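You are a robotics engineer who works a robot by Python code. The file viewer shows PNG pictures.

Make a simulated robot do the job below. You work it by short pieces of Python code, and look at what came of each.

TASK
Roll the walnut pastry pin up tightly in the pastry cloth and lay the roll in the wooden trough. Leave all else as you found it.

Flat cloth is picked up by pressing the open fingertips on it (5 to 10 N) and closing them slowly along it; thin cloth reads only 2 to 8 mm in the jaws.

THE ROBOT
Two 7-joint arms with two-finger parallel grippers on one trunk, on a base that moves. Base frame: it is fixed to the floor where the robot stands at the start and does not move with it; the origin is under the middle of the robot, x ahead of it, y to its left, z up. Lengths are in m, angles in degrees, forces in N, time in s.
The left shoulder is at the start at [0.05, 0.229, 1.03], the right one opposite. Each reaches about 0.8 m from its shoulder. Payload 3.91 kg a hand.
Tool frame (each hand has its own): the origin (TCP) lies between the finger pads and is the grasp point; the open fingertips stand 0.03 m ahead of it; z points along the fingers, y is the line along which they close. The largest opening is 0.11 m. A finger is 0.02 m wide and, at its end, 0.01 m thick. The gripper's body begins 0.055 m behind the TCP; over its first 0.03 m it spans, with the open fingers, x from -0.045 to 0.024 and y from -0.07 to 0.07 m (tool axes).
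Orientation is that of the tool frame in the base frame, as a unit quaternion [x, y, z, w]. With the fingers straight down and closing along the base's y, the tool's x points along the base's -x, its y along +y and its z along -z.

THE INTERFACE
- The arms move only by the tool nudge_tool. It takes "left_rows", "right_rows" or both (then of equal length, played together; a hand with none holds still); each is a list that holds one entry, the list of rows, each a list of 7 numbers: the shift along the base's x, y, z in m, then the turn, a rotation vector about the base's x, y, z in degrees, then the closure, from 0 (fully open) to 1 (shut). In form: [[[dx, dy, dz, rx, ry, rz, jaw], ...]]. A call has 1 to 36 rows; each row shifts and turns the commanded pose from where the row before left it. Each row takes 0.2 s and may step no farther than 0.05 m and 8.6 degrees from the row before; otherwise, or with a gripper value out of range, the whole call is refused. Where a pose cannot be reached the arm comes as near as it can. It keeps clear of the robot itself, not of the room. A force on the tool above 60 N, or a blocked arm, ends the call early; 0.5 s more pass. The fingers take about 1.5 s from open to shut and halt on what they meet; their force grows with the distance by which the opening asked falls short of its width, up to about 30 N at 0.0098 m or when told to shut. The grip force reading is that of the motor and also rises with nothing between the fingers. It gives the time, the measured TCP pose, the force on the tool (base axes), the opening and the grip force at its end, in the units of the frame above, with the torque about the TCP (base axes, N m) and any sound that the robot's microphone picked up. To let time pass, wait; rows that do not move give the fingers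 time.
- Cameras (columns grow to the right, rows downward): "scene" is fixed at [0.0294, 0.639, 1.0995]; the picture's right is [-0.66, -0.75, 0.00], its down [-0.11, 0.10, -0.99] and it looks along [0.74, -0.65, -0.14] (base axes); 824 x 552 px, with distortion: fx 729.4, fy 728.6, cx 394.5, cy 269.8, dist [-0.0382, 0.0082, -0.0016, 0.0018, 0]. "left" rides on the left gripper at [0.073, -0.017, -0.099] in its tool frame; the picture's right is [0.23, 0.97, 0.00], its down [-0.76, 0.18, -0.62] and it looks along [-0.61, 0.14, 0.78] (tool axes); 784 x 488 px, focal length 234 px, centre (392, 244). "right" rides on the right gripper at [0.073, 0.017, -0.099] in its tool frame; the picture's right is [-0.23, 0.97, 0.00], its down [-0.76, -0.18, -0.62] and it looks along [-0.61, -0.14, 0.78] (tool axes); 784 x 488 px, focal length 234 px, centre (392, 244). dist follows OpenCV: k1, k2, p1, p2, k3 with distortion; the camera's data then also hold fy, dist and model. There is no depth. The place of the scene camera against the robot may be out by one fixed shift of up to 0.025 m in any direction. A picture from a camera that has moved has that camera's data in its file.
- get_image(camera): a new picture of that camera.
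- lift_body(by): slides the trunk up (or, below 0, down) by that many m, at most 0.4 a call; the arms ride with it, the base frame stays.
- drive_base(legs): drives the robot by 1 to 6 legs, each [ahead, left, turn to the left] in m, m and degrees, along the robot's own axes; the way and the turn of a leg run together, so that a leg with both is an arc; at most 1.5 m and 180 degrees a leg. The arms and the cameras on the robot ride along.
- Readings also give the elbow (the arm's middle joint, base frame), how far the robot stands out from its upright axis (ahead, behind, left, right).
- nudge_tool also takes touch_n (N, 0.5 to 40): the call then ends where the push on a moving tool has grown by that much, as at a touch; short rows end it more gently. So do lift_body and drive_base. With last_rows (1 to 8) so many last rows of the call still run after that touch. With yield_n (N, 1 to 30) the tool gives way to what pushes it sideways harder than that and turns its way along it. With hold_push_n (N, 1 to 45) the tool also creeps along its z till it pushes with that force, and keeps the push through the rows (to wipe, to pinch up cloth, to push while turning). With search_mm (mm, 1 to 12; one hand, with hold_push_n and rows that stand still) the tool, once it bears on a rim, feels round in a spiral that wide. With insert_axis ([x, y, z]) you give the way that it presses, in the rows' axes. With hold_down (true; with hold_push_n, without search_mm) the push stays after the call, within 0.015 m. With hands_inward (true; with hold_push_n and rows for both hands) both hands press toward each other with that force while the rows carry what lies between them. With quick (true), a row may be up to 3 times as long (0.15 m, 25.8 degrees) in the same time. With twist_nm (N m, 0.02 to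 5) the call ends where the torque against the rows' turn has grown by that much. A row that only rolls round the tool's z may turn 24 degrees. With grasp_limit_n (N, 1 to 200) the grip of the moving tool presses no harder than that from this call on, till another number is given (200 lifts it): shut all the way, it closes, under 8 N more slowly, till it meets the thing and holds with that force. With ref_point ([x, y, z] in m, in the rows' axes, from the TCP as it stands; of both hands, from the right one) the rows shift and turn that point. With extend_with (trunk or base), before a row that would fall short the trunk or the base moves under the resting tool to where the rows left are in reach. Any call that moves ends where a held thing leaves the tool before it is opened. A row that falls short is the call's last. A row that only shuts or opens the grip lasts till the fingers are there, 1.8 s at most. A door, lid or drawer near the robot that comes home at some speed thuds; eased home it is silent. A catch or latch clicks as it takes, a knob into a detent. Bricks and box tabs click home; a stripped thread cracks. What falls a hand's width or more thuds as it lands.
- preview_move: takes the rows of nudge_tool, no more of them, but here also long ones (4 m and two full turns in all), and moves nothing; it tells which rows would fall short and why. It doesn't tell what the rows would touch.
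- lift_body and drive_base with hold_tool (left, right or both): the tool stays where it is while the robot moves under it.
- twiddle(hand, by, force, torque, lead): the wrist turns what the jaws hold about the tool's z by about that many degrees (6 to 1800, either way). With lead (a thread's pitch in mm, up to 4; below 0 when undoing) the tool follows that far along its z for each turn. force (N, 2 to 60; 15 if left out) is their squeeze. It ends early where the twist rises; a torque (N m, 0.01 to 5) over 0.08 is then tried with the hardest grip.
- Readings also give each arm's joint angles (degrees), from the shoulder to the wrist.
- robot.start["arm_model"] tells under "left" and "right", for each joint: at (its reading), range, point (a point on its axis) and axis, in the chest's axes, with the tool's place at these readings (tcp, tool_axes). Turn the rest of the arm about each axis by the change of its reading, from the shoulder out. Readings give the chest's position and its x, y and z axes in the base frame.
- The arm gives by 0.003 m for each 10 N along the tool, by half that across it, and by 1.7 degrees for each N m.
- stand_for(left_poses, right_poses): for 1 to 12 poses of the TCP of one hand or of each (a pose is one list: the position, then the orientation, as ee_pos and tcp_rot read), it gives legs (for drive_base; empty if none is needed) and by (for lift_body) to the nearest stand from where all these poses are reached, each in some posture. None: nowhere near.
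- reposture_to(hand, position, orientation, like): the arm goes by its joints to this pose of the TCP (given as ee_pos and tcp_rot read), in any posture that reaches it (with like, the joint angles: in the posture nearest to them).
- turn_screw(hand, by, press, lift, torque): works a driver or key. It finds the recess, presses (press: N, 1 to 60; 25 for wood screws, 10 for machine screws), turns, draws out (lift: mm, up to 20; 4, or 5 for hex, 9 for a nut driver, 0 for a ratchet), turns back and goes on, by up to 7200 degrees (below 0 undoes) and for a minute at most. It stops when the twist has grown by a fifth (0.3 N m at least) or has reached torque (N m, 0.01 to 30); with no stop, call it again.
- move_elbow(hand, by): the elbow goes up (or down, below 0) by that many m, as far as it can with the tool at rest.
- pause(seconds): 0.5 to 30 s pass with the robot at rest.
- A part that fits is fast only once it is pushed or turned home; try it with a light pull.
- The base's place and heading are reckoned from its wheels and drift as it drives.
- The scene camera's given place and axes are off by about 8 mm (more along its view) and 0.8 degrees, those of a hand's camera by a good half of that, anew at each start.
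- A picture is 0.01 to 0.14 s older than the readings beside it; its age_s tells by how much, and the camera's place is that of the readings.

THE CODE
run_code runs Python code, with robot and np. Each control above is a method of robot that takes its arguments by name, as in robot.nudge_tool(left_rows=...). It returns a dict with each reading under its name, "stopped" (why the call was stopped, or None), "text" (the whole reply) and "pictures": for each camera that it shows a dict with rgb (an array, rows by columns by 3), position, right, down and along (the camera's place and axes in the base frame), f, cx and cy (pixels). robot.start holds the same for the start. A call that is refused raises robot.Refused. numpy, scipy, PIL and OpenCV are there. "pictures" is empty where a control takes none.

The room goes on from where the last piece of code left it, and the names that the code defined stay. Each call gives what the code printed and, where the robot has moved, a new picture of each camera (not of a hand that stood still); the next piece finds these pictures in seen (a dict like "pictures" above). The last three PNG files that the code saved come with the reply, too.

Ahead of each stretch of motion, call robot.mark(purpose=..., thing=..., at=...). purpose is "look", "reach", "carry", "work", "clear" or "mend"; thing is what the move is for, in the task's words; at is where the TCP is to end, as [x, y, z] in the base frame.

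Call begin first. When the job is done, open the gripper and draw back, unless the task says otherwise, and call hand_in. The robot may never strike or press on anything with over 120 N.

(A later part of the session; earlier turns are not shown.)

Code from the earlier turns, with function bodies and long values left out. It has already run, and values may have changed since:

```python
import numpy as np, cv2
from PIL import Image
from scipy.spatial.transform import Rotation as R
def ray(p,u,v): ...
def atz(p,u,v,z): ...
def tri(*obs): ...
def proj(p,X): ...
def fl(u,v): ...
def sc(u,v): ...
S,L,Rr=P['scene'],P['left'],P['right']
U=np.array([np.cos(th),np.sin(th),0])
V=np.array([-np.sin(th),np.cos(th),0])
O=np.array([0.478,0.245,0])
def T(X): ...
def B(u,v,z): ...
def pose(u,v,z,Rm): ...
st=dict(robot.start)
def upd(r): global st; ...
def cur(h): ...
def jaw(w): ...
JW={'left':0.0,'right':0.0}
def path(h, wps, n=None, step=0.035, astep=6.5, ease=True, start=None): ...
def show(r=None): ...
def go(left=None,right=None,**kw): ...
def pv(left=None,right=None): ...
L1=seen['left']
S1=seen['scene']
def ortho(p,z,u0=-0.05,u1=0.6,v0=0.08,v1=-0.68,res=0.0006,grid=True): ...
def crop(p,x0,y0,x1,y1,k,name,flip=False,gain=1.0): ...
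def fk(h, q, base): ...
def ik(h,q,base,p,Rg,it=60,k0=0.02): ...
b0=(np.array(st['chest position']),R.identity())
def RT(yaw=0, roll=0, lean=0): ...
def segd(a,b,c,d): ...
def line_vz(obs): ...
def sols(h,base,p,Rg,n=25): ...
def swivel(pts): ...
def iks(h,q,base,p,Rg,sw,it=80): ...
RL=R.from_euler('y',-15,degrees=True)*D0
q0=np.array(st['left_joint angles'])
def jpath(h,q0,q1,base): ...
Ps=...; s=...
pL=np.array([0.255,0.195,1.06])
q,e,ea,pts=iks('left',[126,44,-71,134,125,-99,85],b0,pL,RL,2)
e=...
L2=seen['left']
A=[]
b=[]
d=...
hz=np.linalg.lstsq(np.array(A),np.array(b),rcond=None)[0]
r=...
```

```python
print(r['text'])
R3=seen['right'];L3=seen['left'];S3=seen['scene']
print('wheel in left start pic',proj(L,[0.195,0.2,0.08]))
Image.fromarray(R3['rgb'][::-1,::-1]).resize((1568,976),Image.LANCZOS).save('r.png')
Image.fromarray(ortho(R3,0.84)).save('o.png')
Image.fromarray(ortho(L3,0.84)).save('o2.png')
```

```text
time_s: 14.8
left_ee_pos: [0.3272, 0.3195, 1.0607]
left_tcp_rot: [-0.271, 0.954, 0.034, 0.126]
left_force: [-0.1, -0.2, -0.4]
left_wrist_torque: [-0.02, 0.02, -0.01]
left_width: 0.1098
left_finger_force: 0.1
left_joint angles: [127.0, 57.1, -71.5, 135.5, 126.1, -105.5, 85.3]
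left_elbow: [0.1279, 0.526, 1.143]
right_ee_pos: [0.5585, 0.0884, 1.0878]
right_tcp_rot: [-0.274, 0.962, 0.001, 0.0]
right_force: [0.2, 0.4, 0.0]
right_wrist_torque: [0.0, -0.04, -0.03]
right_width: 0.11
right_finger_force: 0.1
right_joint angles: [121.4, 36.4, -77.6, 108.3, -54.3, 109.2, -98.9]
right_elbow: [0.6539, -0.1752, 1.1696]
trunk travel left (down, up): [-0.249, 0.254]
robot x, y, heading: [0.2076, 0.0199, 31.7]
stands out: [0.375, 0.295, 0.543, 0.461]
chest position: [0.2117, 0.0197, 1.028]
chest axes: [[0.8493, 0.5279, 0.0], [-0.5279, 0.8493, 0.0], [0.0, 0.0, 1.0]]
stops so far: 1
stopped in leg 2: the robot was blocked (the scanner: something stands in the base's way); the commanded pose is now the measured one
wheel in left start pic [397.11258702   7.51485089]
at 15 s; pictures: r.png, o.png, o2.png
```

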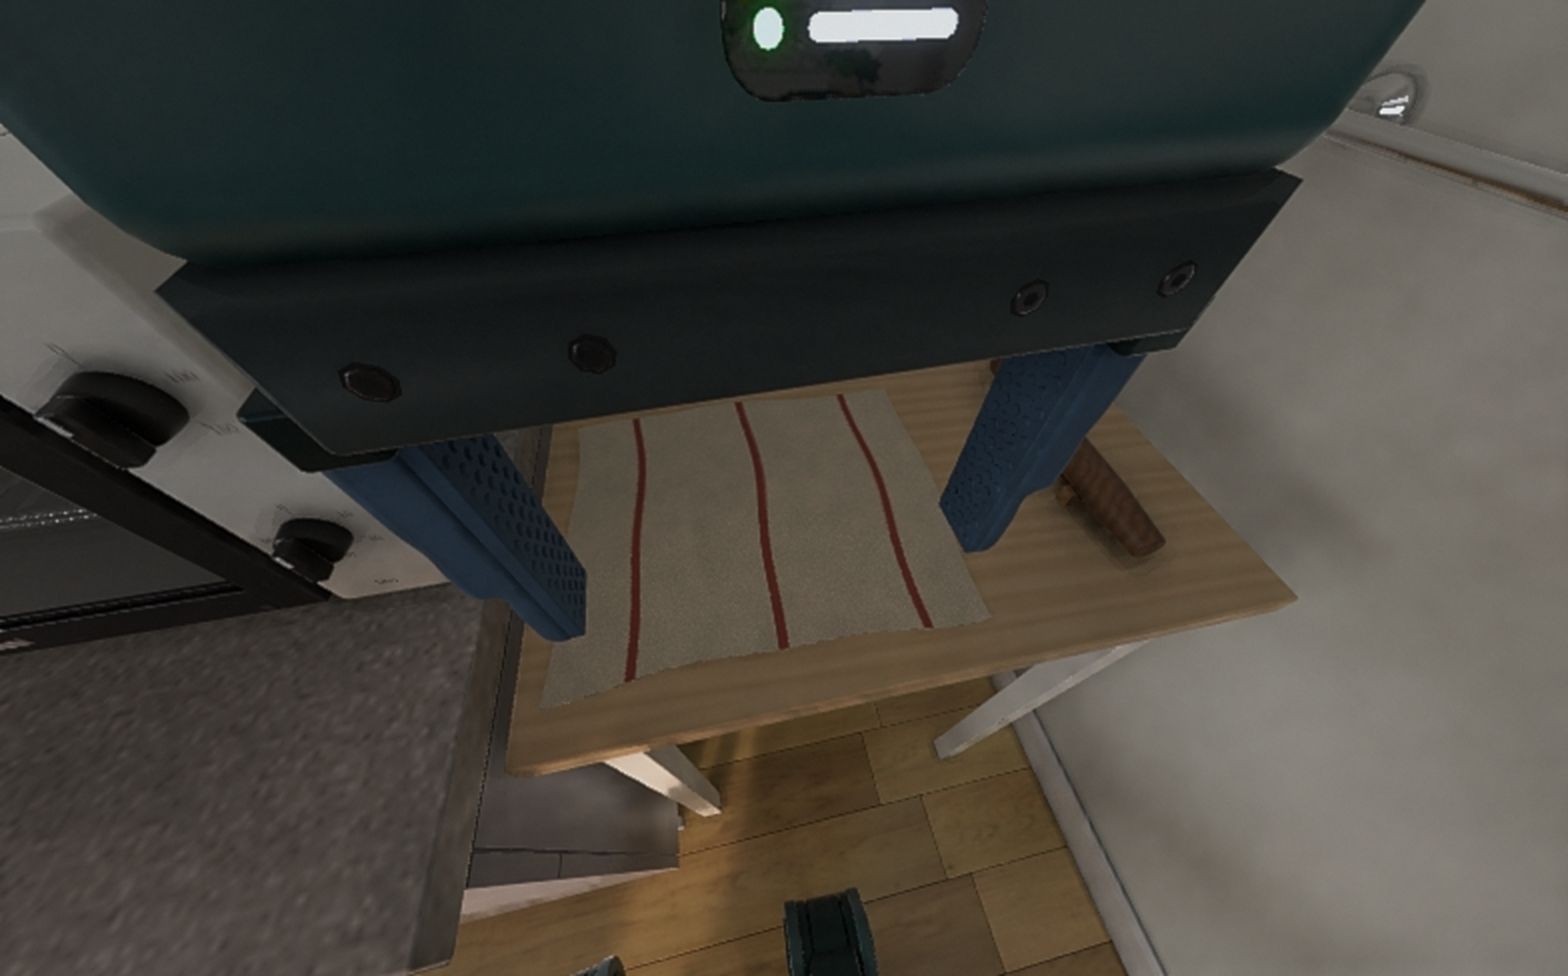

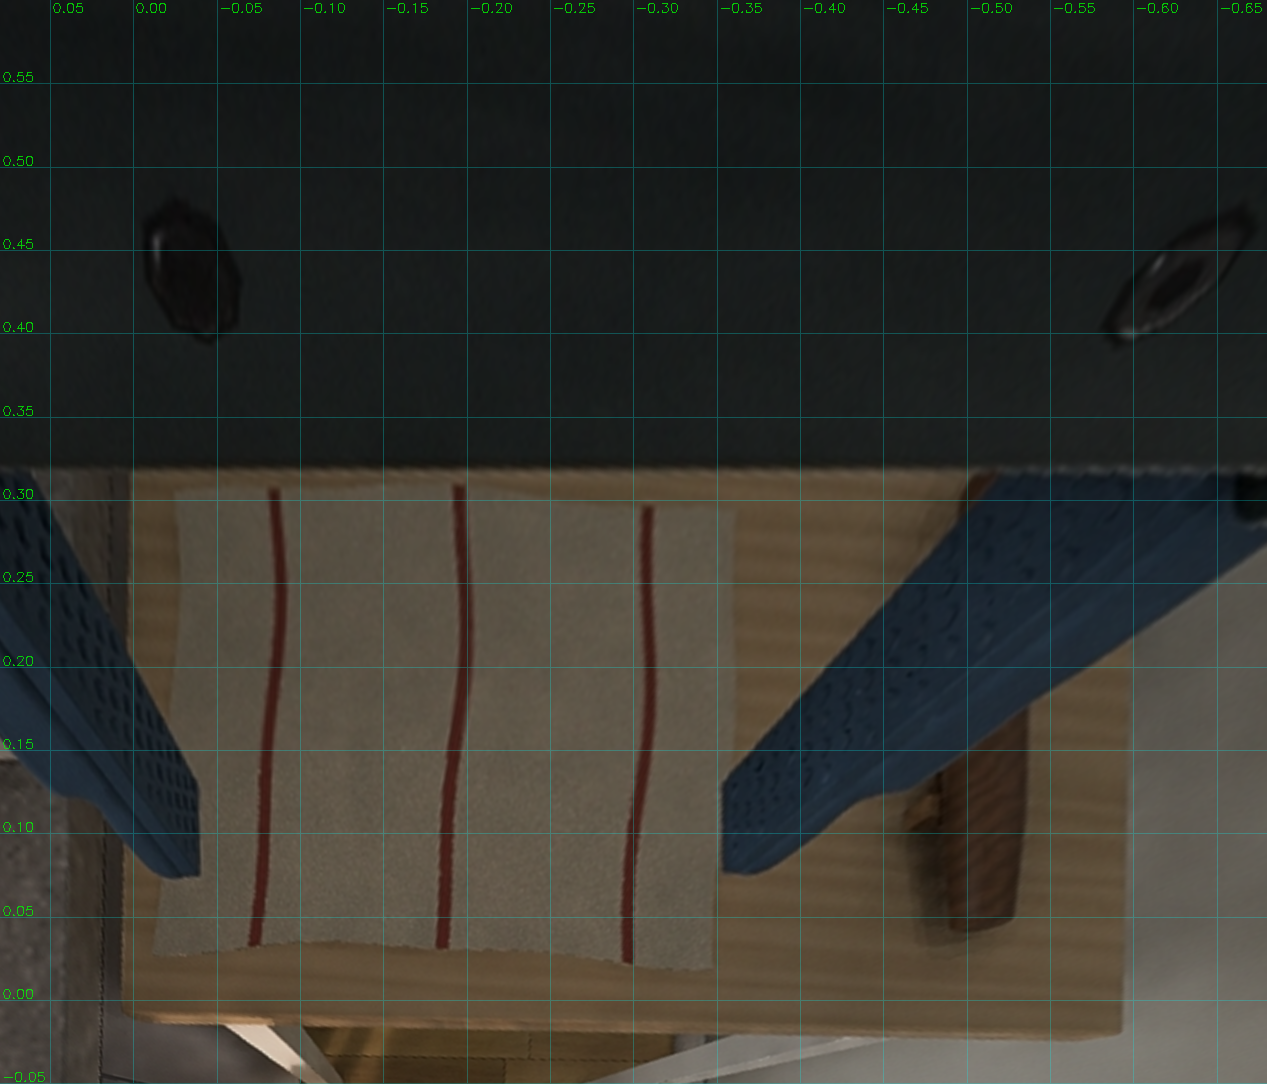

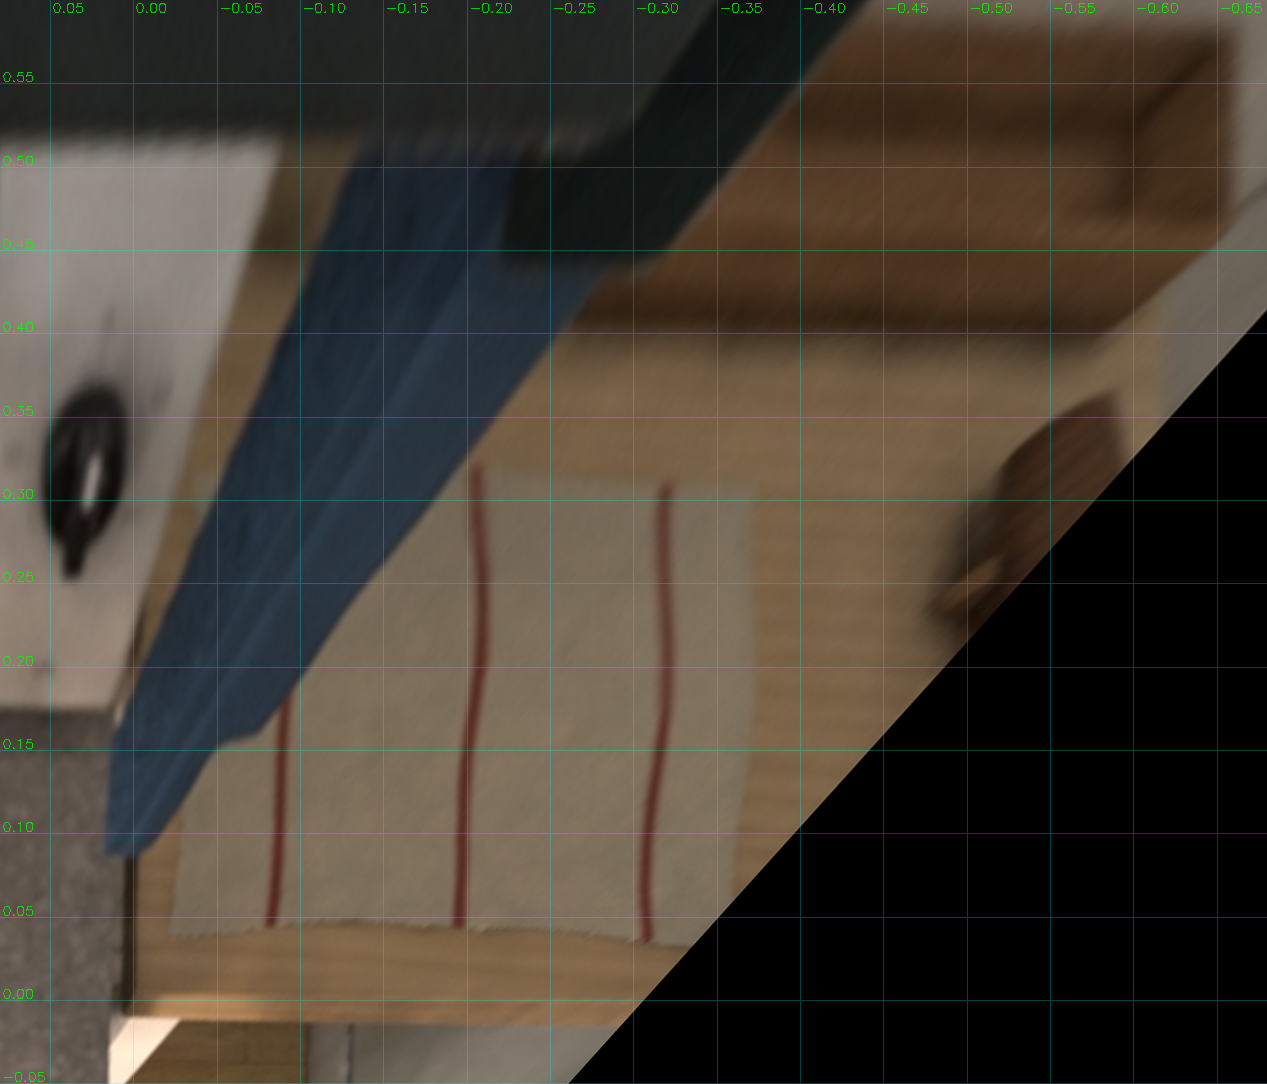

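```python
rows=path('right',[(B(0.163,-0.487,0.965),RT(),jaw(0.08))])
pv(right=rows)
robot.mark(purpose='reach',thing='walnut pastry pin',at=list(B(0.163,-0.487,0.89)))
r=go(right=rows)
```

```text
every row is in reach
stopped: None
left T [-0.09   0.142  1.061] z-axis [ 0.26 -0.   -0.97] F [0.1 1.  0.6] w 0.1098 g 0.0 elb [-0.156  0.424  1.144] [127.2, 57.0, -71.4, 135.2, 126.3, -105.7, 85.3]
right T [ 0.161 -0.486  0.965] z-axis [-0.01  0.   -1.  ] F [-1.   0.3 -0.5] w 0.0797 g 0.0 elb [-0.127 -0.537  1.088] [111.3, 59.4, -98.5, 72.9, -82.5, 102.9, -165.9]
at 18 s; pictures: scene, right
```

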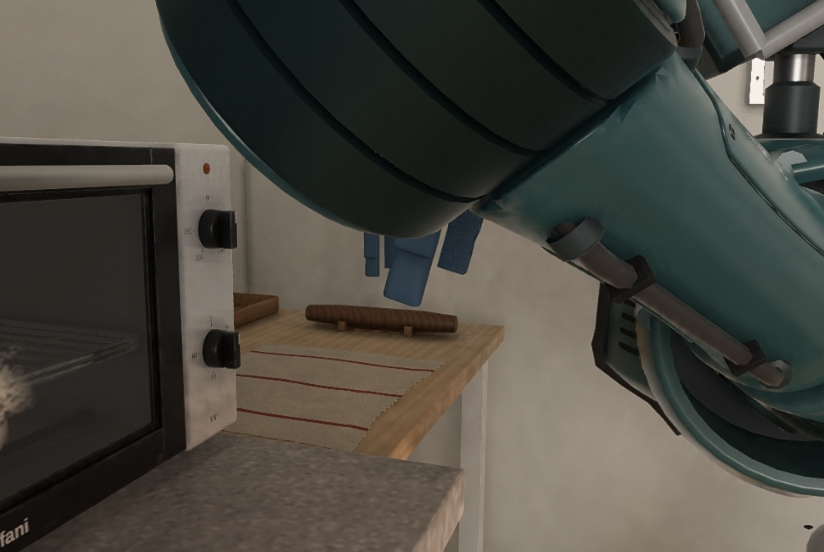

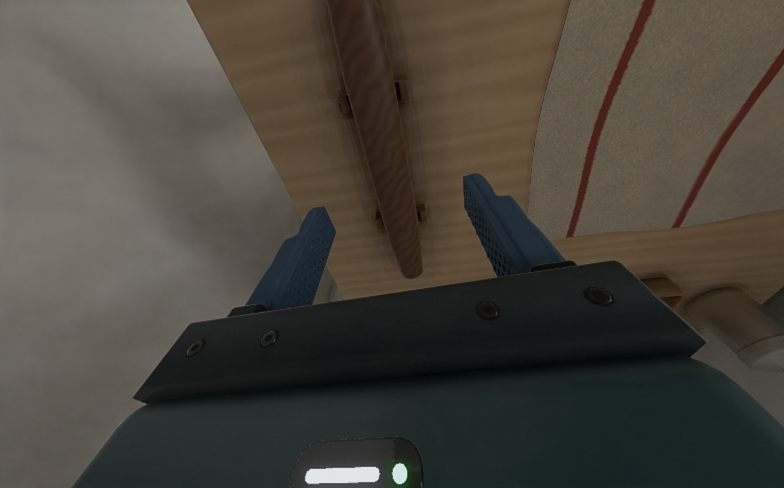

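```python
R4=seen['right'];S4=seen['scene']
def redpts(p,box=None):
    a=p['rgb'].astype(float);m=(a[...,0]>1.9*a[...,1])&(a[...,0]>1.9*a[...,2])&(a[...,0]>45)
    return m
print('cloth FR',T(tri((R4,529,239),(R3,*fl(886,390)))[0]),tri((R4,529,239),(R3,*fl(886,390)))[1])
print('s3 far',T(tri((R4,570,237),(R3,*fl(840,395)))[0]),tri((R4,570,237),(R3,*fl(840,395)))[1])
print('s2 far',T(tri((R4,676,227),(R3,*fl(739,403)))[0]),tri((R4,676,227),(R3,*fl(739,403)))[1])
for z in(0.84,0.846):
    a=ortho(R4,z,0.0,0.35,-0.15,-0.62,0.0006);b=ortho(R3,z,0.0,0.35,-0.15,-0.62,0.0006)
    Image.fromarray(np.clip(np.hstack([a,b])*1.5,0,255).astype(np.uint8)).save('o%d.png'%(z*1000))
Image.fromarray(np.clip(ortho(R4,0.862,0.0,0.35,-0.4,-0.58,0.0003)*1.6,0,255).astype(np.uint8)).save('p.png')
```

```text
cloth FR [ 0.28  -0.355  0.852] [0.0003, 0.0003]
s3 far [ 0.292 -0.307  0.846] [0.0015, 0.0015]
s2 far [ 0.302 -0.195  0.846] [0.0016, 0.0016]
at 18 s; pictures: o840.png, o846.png, p.png
```

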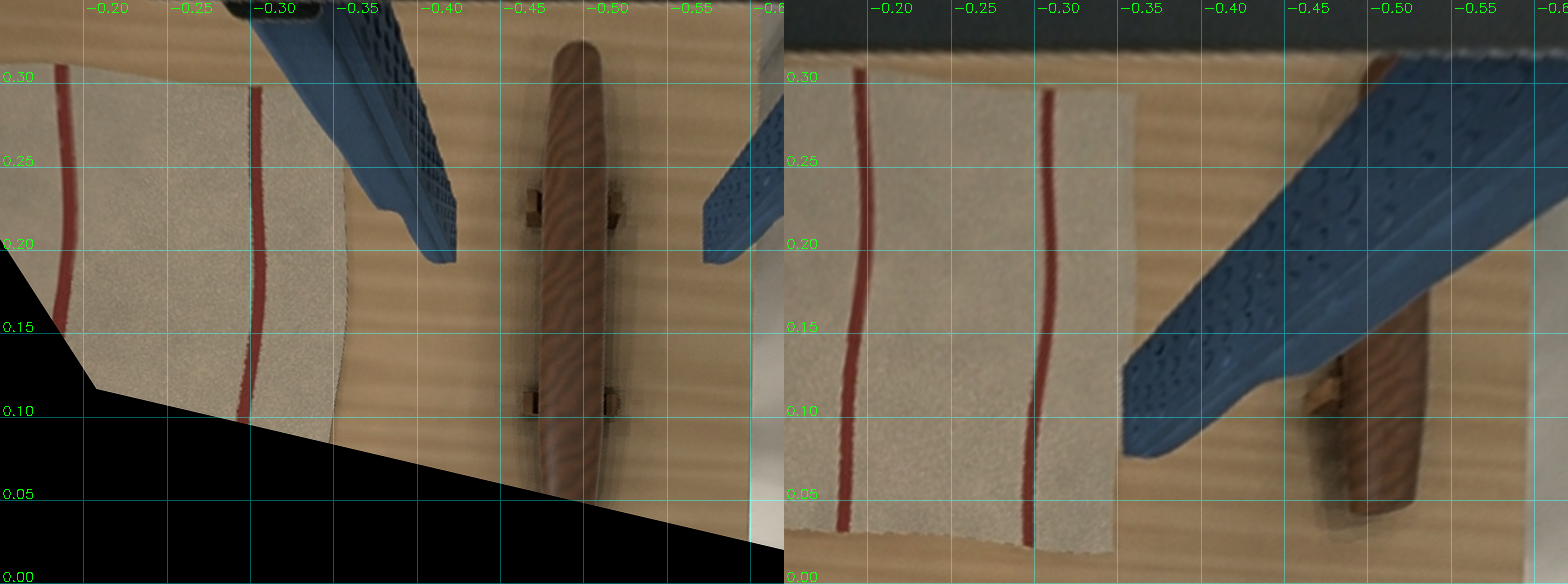

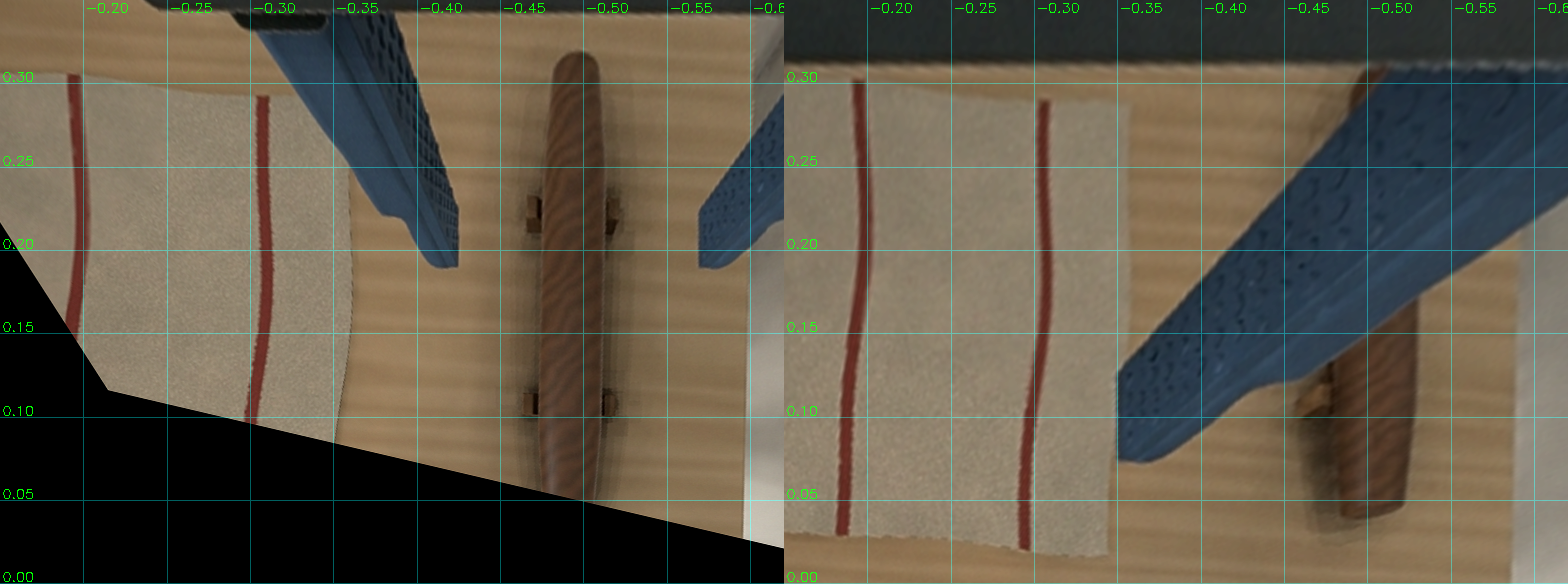

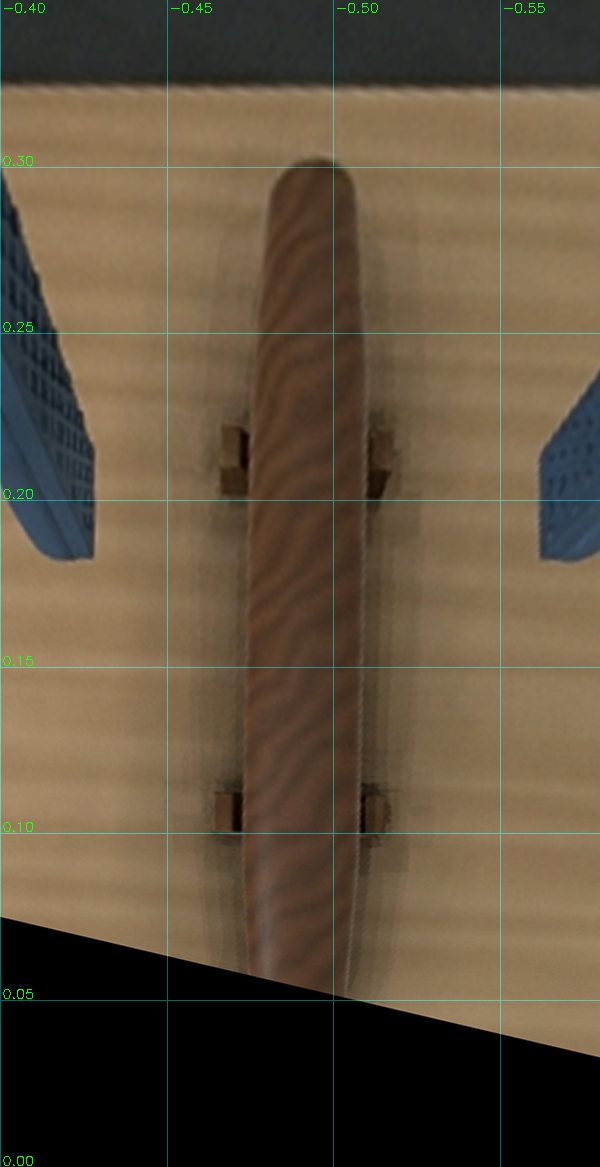

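```python
robot.mark(purpose='reach',thing='walnut pastry pin',at=list(B(0.165,-0.492,0.883)))
rows=path('right',[(B(0.165,-0.492,0.925),RT(-1),jaw(0.068)),(B(0.165,-0.492,0.883),RT(-1),jaw(0.06))],step=0.02)
rows+= [[0,0,0,0,0,0,1.0]]
r=go(right=rows,grasp_limit_n=20)
```

```text
stopped: None
left T [-0.09   0.142  1.061] z-axis [ 0.26 -0.   -0.97] F [-0.6  0.1 -0.2] w 0.1098 g 0.1 elb [-0.156  0.428  1.142] [127.2, 57.0, -71.4, 135.2, 126.3, -105.7, 85.3]
right T [ 0.166 -0.492  0.884] z-axis [ 0.  0. -1.] F [ 0.4 -0.3  0.1] w 0.0328 g 17.6 elb [-0.13  -0.545  1.058] [102.3, 62.1, -99.7, 76.1, -84.7, 92.4, -164.7]
at 21 s; pictures: scene, right
```

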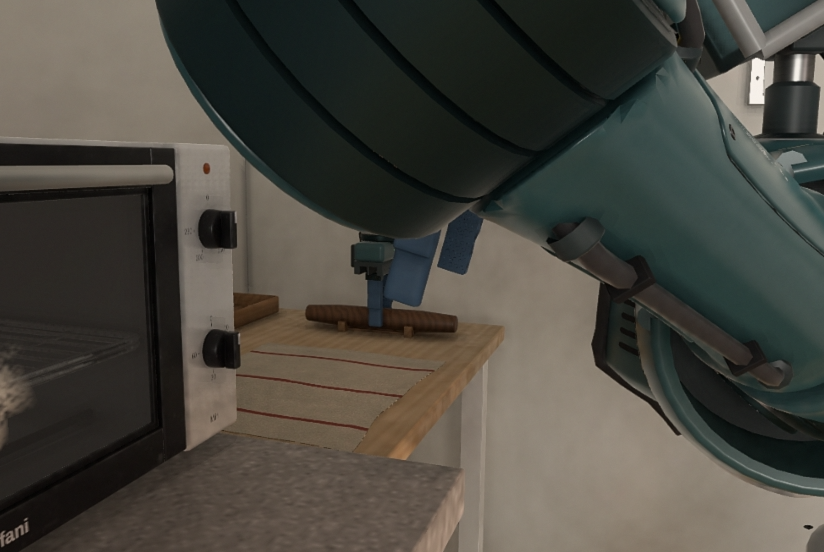

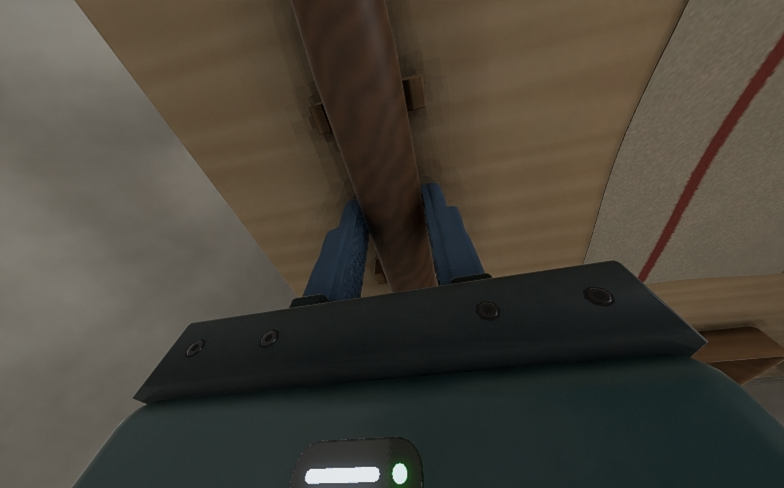

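```python
R5=seen['right']
robot.mark(purpose='carry',thing='walnut pastry pin',at=list(B(0.167,-0.131,0.884)))
rows=path('right',[(B(0.166,-0.490,0.915),RT(-1),1),(B(0.166,-0.44,0.945),RT(-1.3),1),(B(0.167,-0.19,0.94),RT(-2.3),1),(B(0.167,-0.131,0.905),RT(-2.5),1)],step=0.03)
r=go(right=rows)
```

```text
stopped: None
left T [-0.09   0.142  1.061] z-axis [ 0.26 -0.   -0.97] F [-0.   0.9  0. ] w 0.1098 g 0.1 elb [-0.155  0.426  1.147] [127.0, 57.2, -71.6, 135.6, 126.0, -105.4, 85.4]
right T [ 0.167 -0.13   0.903] z-axis [ 0. -0. -1.] F [-0.5 -0.  -1.7] w 0.0328 g 17.0 elb [-1.000e-03 -3.780e-01  1.093e+00] [102.3, 21.9, -96.4, 81.5, -78.6, 90.2, -118.2]
at 25 s; pictures: scene, right
```

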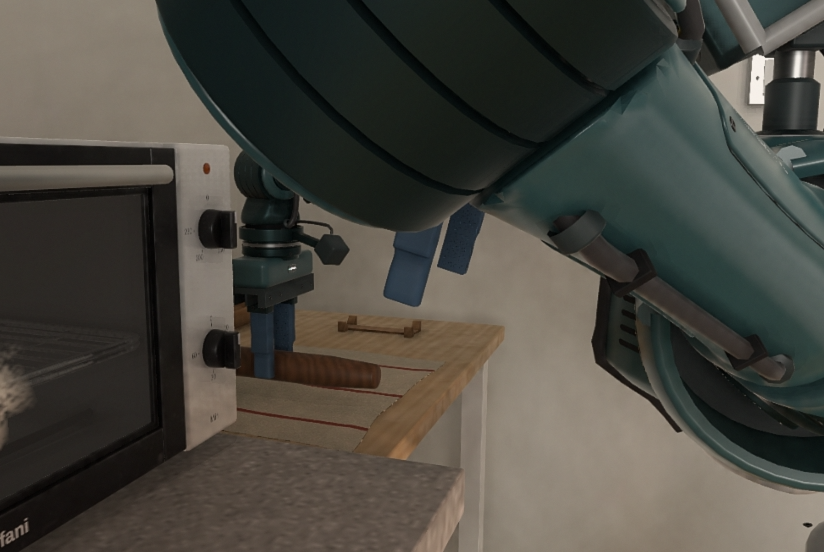

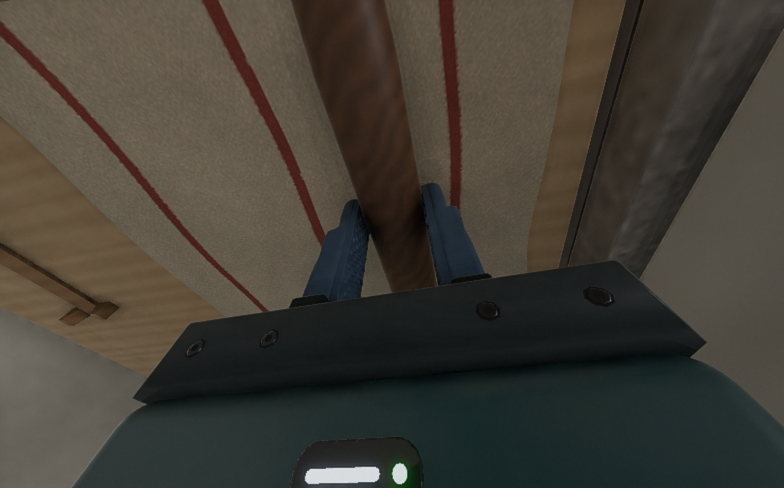

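```python
R6=seen['right']
Image.fromarray(np.clip(ortho(R6,0.844,0.0,0.35,0.08,-0.3,0.0004)*1.5,0,255).astype(np.uint8)).save('o.png')
r=go(right=[[0,0,-0.005,0,0,0,1]]*2+[[0,0,-0.003,0,0,0,1]]*6,touch_n=2.5)
print(r['text'])
```

```text
stopped: stopped in row 8 (right hand): the force on the tool changed by as much as was asked; the commanded pose now lies on the row's line, as far along as the tool got
left T [-0.09   0.142  1.061] z-axis [ 0.26 -0.   -0.97] F [0.1 0.1 0.4] w 0.1098 g 0.0 elb [-0.158  0.423  1.14 ] [127.2, 57.0, -71.5, 135.2, 126.3, -105.7, 85.3]
right T [ 0.168 -0.131  0.881] z-axis [ 0. -0. -1.] F [-0.1 -0.3  0.2] w 0.0328 g 16.9 elb [-0.   -0.38  1.08] [101.2, 22.1, -98.9, 82.2, -79.3, 87.2, -118.2]
time_s: 27.2
left_ee_pos: [0.3271, 0.3195, 1.0606]
left_tcp_rot: [-0.271, 0.954, 0.034, 0.125]
left_force: [0.0, 0.1, 0.4]
left_wrist_torque: [-0.04, -0.01, 0.01]
left_width: 0.1098
left_finger_force: 0.0
left_joint angles: [127.2, 57.0, -71.5, 135.2, 126.3, -105.7, 85.3]
left_elbow: [0.1232, 0.5244, 1.1404]
right_ee_pos: [0.69, 0.22, 0.8808]
right_tcp_rot: [-0.25, 0.968, -0.002, 0.002]
right_force: [0.1, -0.3, 0.2]
right_wrist_torque: [-0.01, 0.0, 0.01]
right_width: 0.0328
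right_finger_force: 16.9
right_joint angles: [101.2, 22.1, -98.9, 82.2, -79.3, 87.2, -118.2]
right_elbow: [0.6751, -0.0796, 1.0797]
right joints allow a turn about the tool's z of: [310.0, -50.0]
trunk travel left (down, up): [-0.247, 0.256]
robot x, y, heading: [0.2076, 0.0199, 31.7]
stands out: [0.558, 0.295, 0.543, 0.393]
chest position: [0.2119, 0.0181, 1.0271]
chest axes: [[0.8493, 0.5279, 0.0], [-0.5279, 0.8493, 0.0], [0.0, 0.0, 1.0]]
stops so far: 1
stopped in row 8 (right hand): the force on the tool changed by as much as was asked; the commanded pose now lies on the row's line, as far along as the tool got
at 27 s; pictures: scene, right, o.png
```

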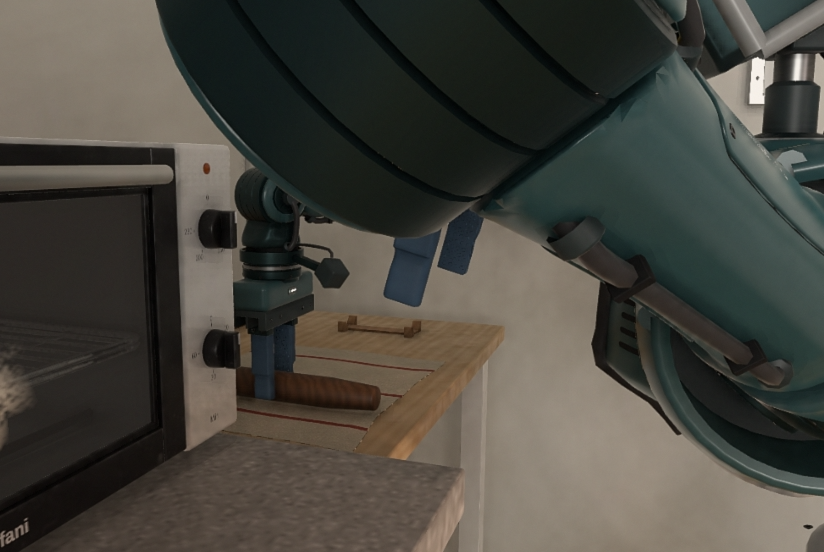

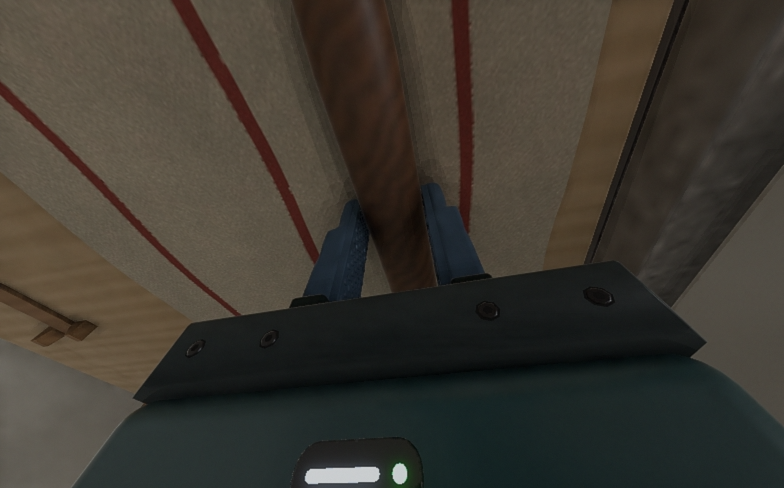

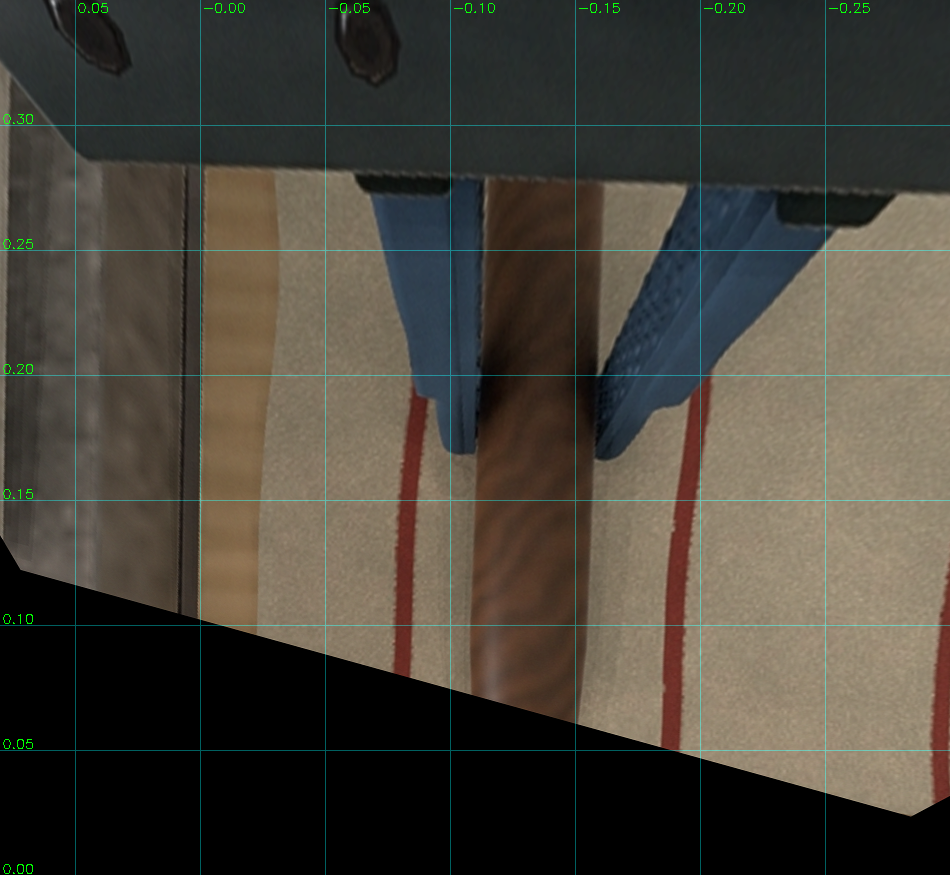

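```python
R7=seen['right'];S7=seen['scene']
crop(R7,520,0,784,300,4,'r.png',gain=1.8)
crop(L3,240,150,400,300,6,'l.png')
crop(S7,200,140,420,440,4,'s.png',gain=1.6)
x,e=tri((L3,303,218),(L2,431,271),(L,*fl(698,395)),(Rr,*fl(126,533)));print(T(x),e)
```

```text
[0.116 0.033 0.887] [0.0026, 0.0033, 0.0011, 0.0011]
at 27 s; pictures: r.png, l.png, s.png
```

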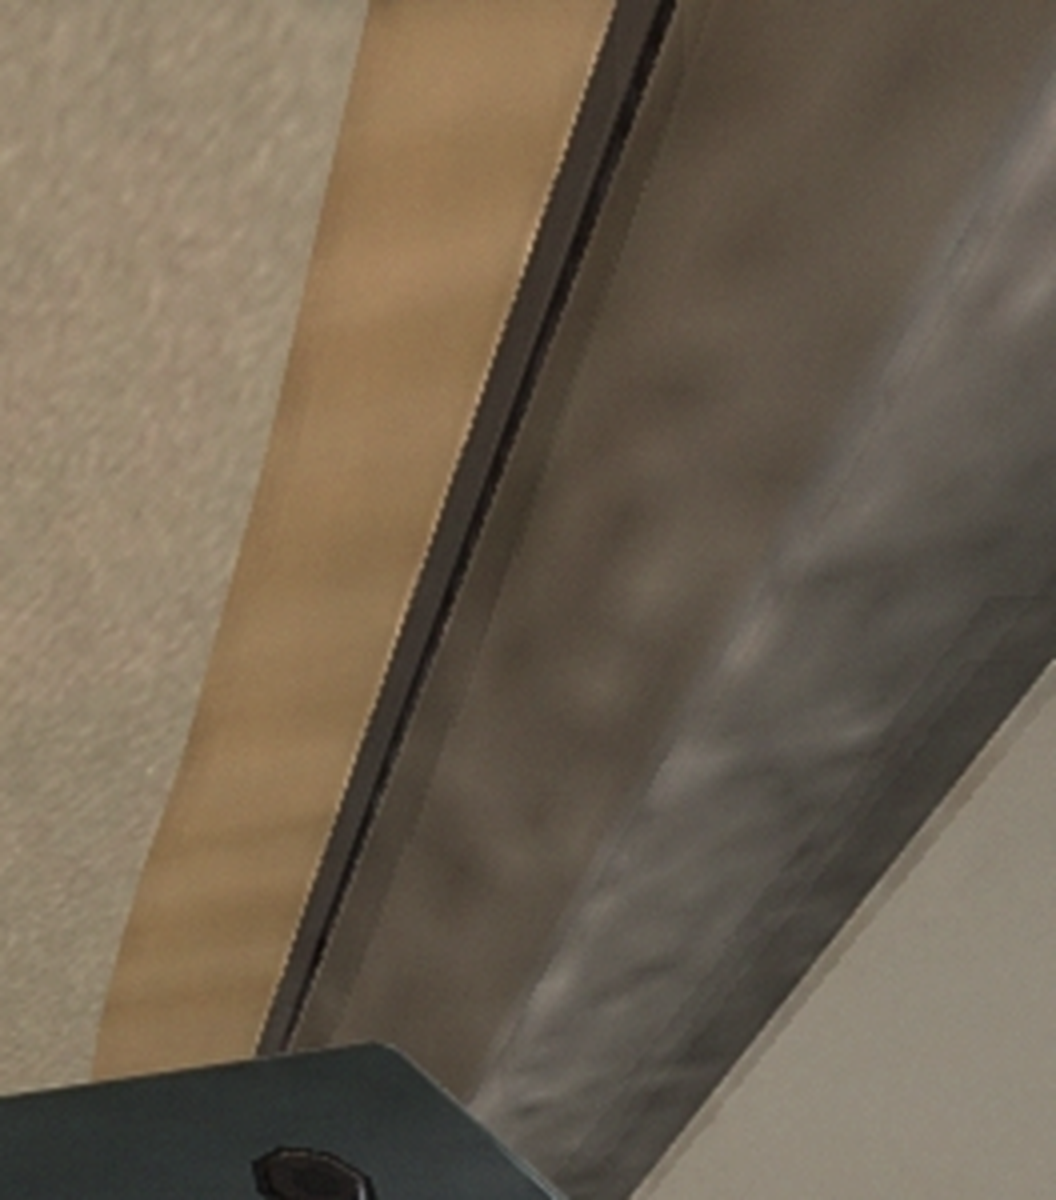

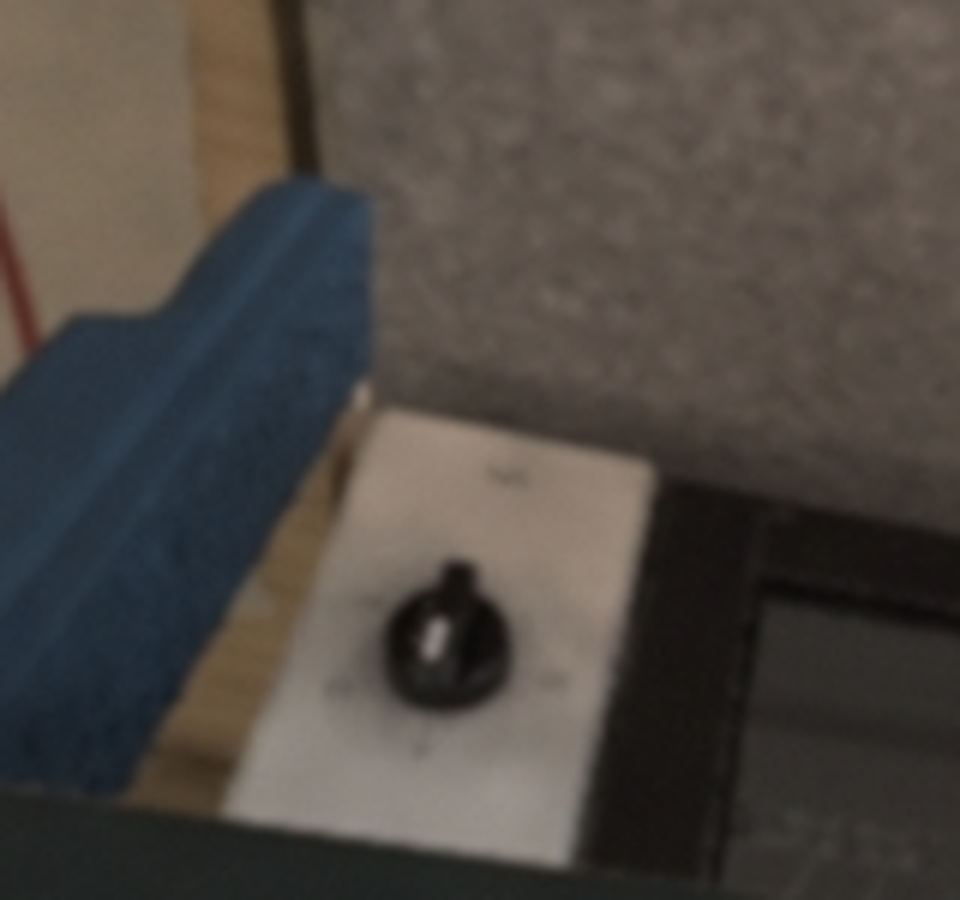

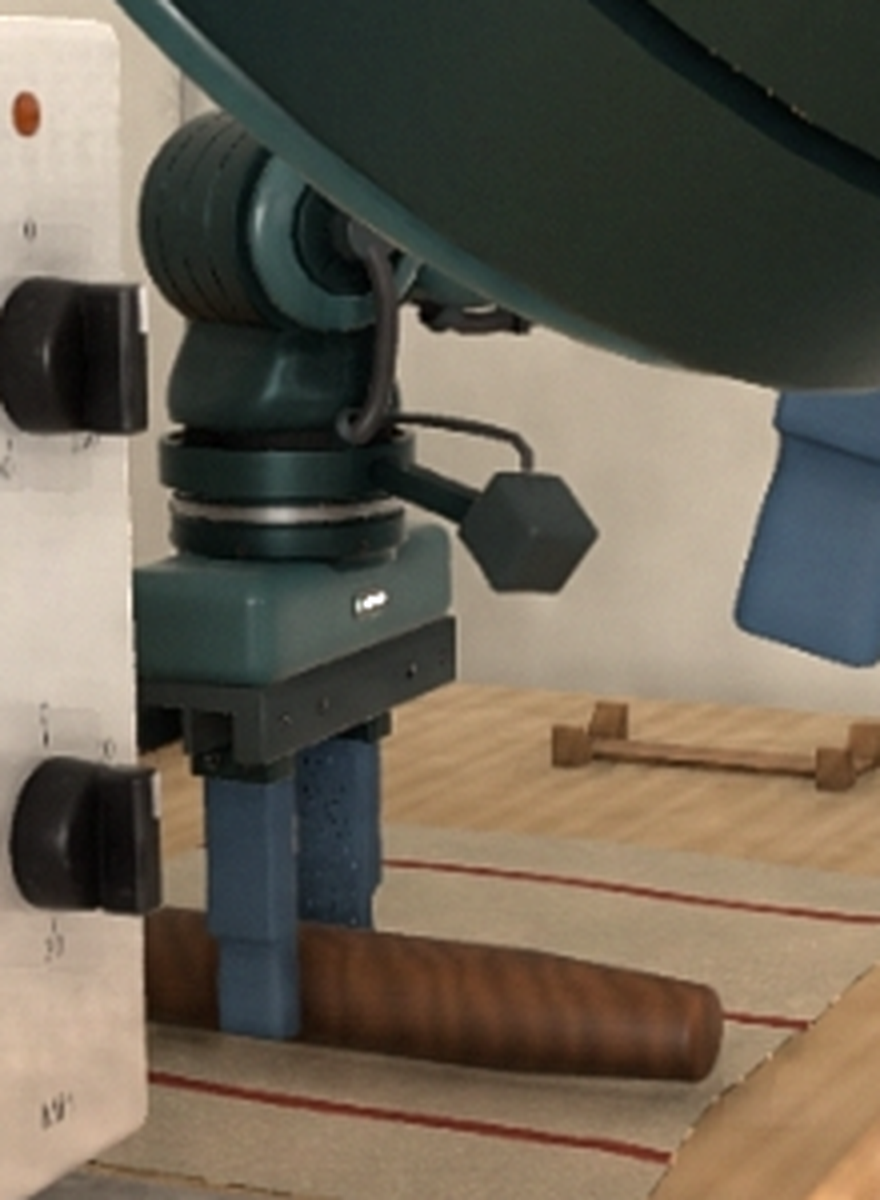

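```python
for a,b in [((130,466),(236,248)),((38,415),(235,211)),((318,580),(240,368))]:
    x,e=tri((R3,*fl(*a)),(S1,*b));print('knob tip',T(x),e)
x,e=tri((R3,*fl(332,597)),(L3,240+655/6,150+465/6));print('panel corner',T(x),e)
x,e=tri((L1,626,330),(S1,173,174));print('handle end',T(x),e)
def bs(): return (np.array(st['chest position']),R.from_matrix(np.array(st['chest axes']).T))
print(bs()[1].as_euler('xyz',degrees=True), fk('left',st['left_joint angles'],(bs()[0],R.from_euler('z',31.8,degrees=True)))[0],st['left_ee_pos'])
def bs(): return (np.array(st['chest position']),R.from_euler('z',st['robot x, y, heading'][2],degrees=True))
print('swivel L',swivel(fk('left',st['left_joint angles'],bs())[2]))
for sw in(10,25,40):
  q=st['left_joint angles']
  for n,p,Rg in[('pinch',(0.07,-0.053,0.876),RT(-2.5,lean=18)),('mid',(0.07,-0.09,0.92),RT(-2.5,lean=18)),('fold',(0.07,-0.15,0.91),RT(-2.5,15,18))]:
    q,e,ea,pts=iks('left',q,bs(),B(*p),Rg,sw);print(sw,n,q.round(0),round(e,3),T(pts[3]),T(pts[5]))
# minimal joint motion, as a guess at the arm's own choice
q=st['left_joint angles'];p0,r0=cur('left')
for s in np.linspace(0.1,1,10):
    q,e,ea,pts=ik('left',q,bs(),p0+s*(B(0.07,-0.053,0.89)-p0),RT(-2.5,lean=18),it=8,k0=0)
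print(q.round(0),T(pts[3]),swivel(pts))
```

```text
knob tip [0.1   0.085 1.037] [0.0009, 0.0009]
knob tip [0.1   0.086 1.066] [0.0018, 0.0018]
knob tip [0.099 0.082 0.94 ] [0.0026, 0.0026]
panel corner [0.112 0.107 0.896] [0.0008, 0.0008]
handle end [0.092 0.176 1.098] [0.0052, 0.0052]
[ 0.          0.         31.86387345] [0.32615549 0.31831515 1.06017067] [0.3271, 0.3195, 1.0606]
swivel L -0.24428206548748435
10 pinch [101.  17. -96. 110.  81. -85.  91.] 0.0 [-0.     0.246  1.084] [ 0.011 -0.053  1.057]
10 mid [104.  10. -91. 103.  86. -89.  90.] 0.0 [0.002 0.21  1.104] [ 0.011 -0.09   1.101]
10 fold [ 102.  -10.  -91.   82.   84. -103.   85.] 0.0 [-0.     0.104  1.089] [ 0.011 -0.197  1.085]
25 pinch [ 113.   14. -108.  110.   89.  -73.   92.] 0.0 [-0.015  0.234  1.143] [ 0.011 -0.053  1.057]
25 mid [ 116.    9. -102.  103.   95.  -77.   90.] 0.0 [-0.017  0.204  1.159] [ 0.011 -0.09   1.101]
25 fold [ 112.  -11. -101.   82.   95.  -93.   85.] 0.0 [-0.015  0.099  1.135] [ 0.011 -0.197  1.085]
40 pinch [ 125.   10. -119.  110.   98.  -60.   91.] 0.0 [-0.038  0.209  1.195] [ 0.011 -0.053  1.057]
40 mid [ 127.    5. -113.  103.  105.  -66.   87.] 0.0 [-0.044  0.185  1.208] [ 0.011 -0.09   1.101]
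40 fold [ 121.  -13. -110.   82.  106.  -83.   83.] 0.0 [-0.038  0.086  1.175] [ 0.011 -0.197  1.085]
[104.  17. -96. 109.  84. -85.  90.] [-0.003  0.246  1.098] 11.887565840017382
at 27 s; pictures: none, as the robot has not moved
```

```python
def pad(a,b):
    n=max(len(a),len(b))
    return a+[[0,0,0,0,0,0,a[-1][6]]]*(n-len(a)), b+[[0,0,0,0,0,0,b[-1][6]]]*(n-len(b))
robot.mark(purpose='reach',thing='pastry cloth',at=list(B(0.25,-0.064,0.876)))
RR=RT(-2.5,lean=10);RLp=RT(-2.5,lean=18)
JW['right']=jaw(0.052)
rr=[[0,0,0,0,0,0,jaw(0.052)]]+path('right',[(B(0.170,-0.131,0.92),RT(-2.5),jaw(0.052)),(B(0.235,-0.085,0.93),RT(-2.5,lean=8),jaw(0.04)),(B(0.249,-0.064,0.895),RR,jaw(0.04))],step=0.016)
rl=path('left',[(B(-0.03,0.0,0.99),RT(-1,lean=17),jaw(0.06)),(B(0.05,-0.05,0.925),RLp,jaw(0.04)),(B(0.069,-0.054,0.895),RLp,jaw(0.04))],n=len(rr)+1)
rl,rr=pad(rl,rr);print(len(rr))
pv(left=rl,right=rr)
r=go(left=rl,right=rr);print(r['stands out'])
```

```text
15
every row is in reach
stopped: None
left T [ 0.07  -0.054  0.894] z-axis [ 0.31 -0.   -0.95] F [-0.   0.9 -0.4] w 0.0402 g 0.0 elb [-0.009  0.244  1.114] [107.4, 16.1, -98.4, 109.4, 86.5, -81.8, 90.7]
right T [ 0.247 -0.064  0.894] z-axis [ 0.17  0.   -0.99] F [ 0.3  0.5 -0.1] w 0.0404 g 0.1 elb [ 0.013 -0.29   1.078] [100.3, 5.2, -98.4, 57.3, -85.2, 83.3, -124.8]
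[0.626, 0.295, 0.35, 0.305]
at 31 s; pictures: scene, right, left
```

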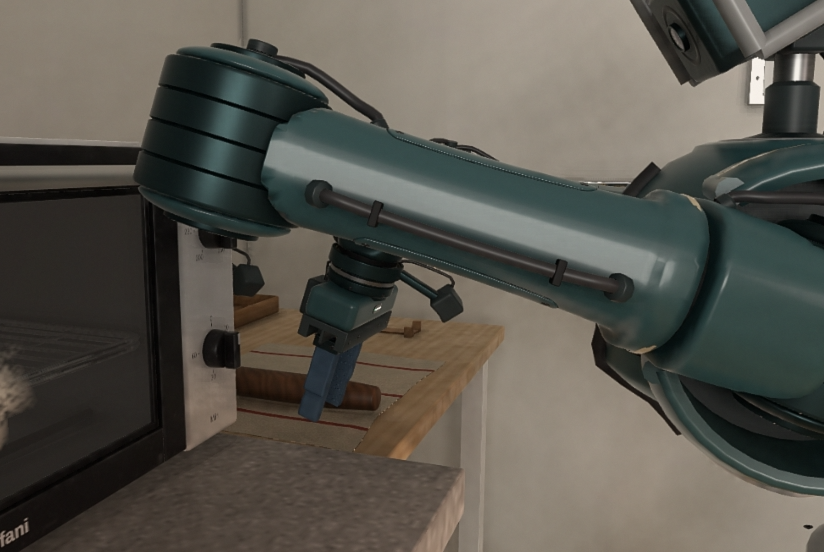

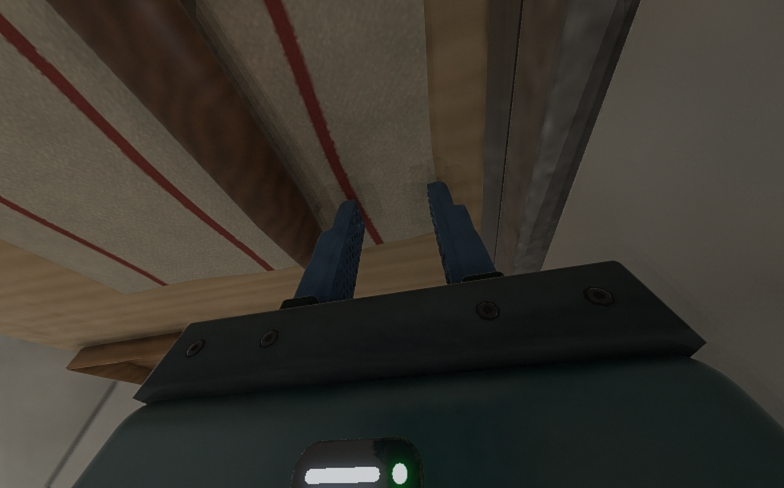

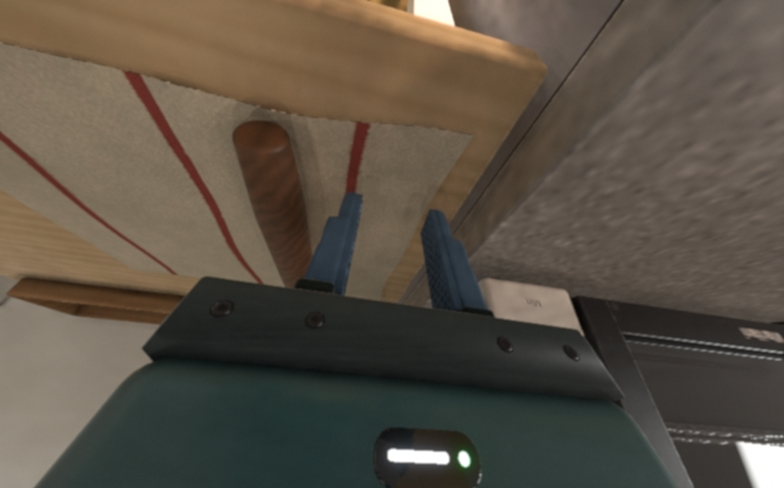

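```python
R8=seen['right'];L8=seen['left']
def tipc(h):
    p,q=cur(h);w=st[h+'_width'];out=[]
    for s in(1,-1):
        out.append([p+q.apply([x,s*y,0.03]) for x,y in[(0.01,w/2),(0.01,w/2+0.01),(-0.01,w/2+0.01),(-0.01,w/2)]])
    return out
def ov(p,h,z,u0,u1,v0,v1,res,gain=1.4):
    im=np.clip(ortho(p,z,u0,u1,v0,v1,res)*gain,0,255).astype(np.uint8)
    px=lambda X:(int((v0-(X-O)@V)/res),int((u1-(X-O)@U)/res))
    for f in tipc(h):
        cv2.polylines(im,[np.array([px(X) for X in f])],True,(255,255,0),1)
        cv2.polylines(im,[np.array([px(p['position']+(X-p['position'])*(z-p['position'][2])/(X[2]-p['position'][2])) for X in f])],True,(255,0,255),1)
    return im
Image.fromarray(np.hstack([ov(R8,'right',0.844,0.15,0.35,0.02,-0.18,0.00027),ov(L8,'left',0.844,-0.02,0.18,0.02,-0.18,0.00027,1.1)])).save('o.png')
```

```text
at 31 s; pictures: o.png
```

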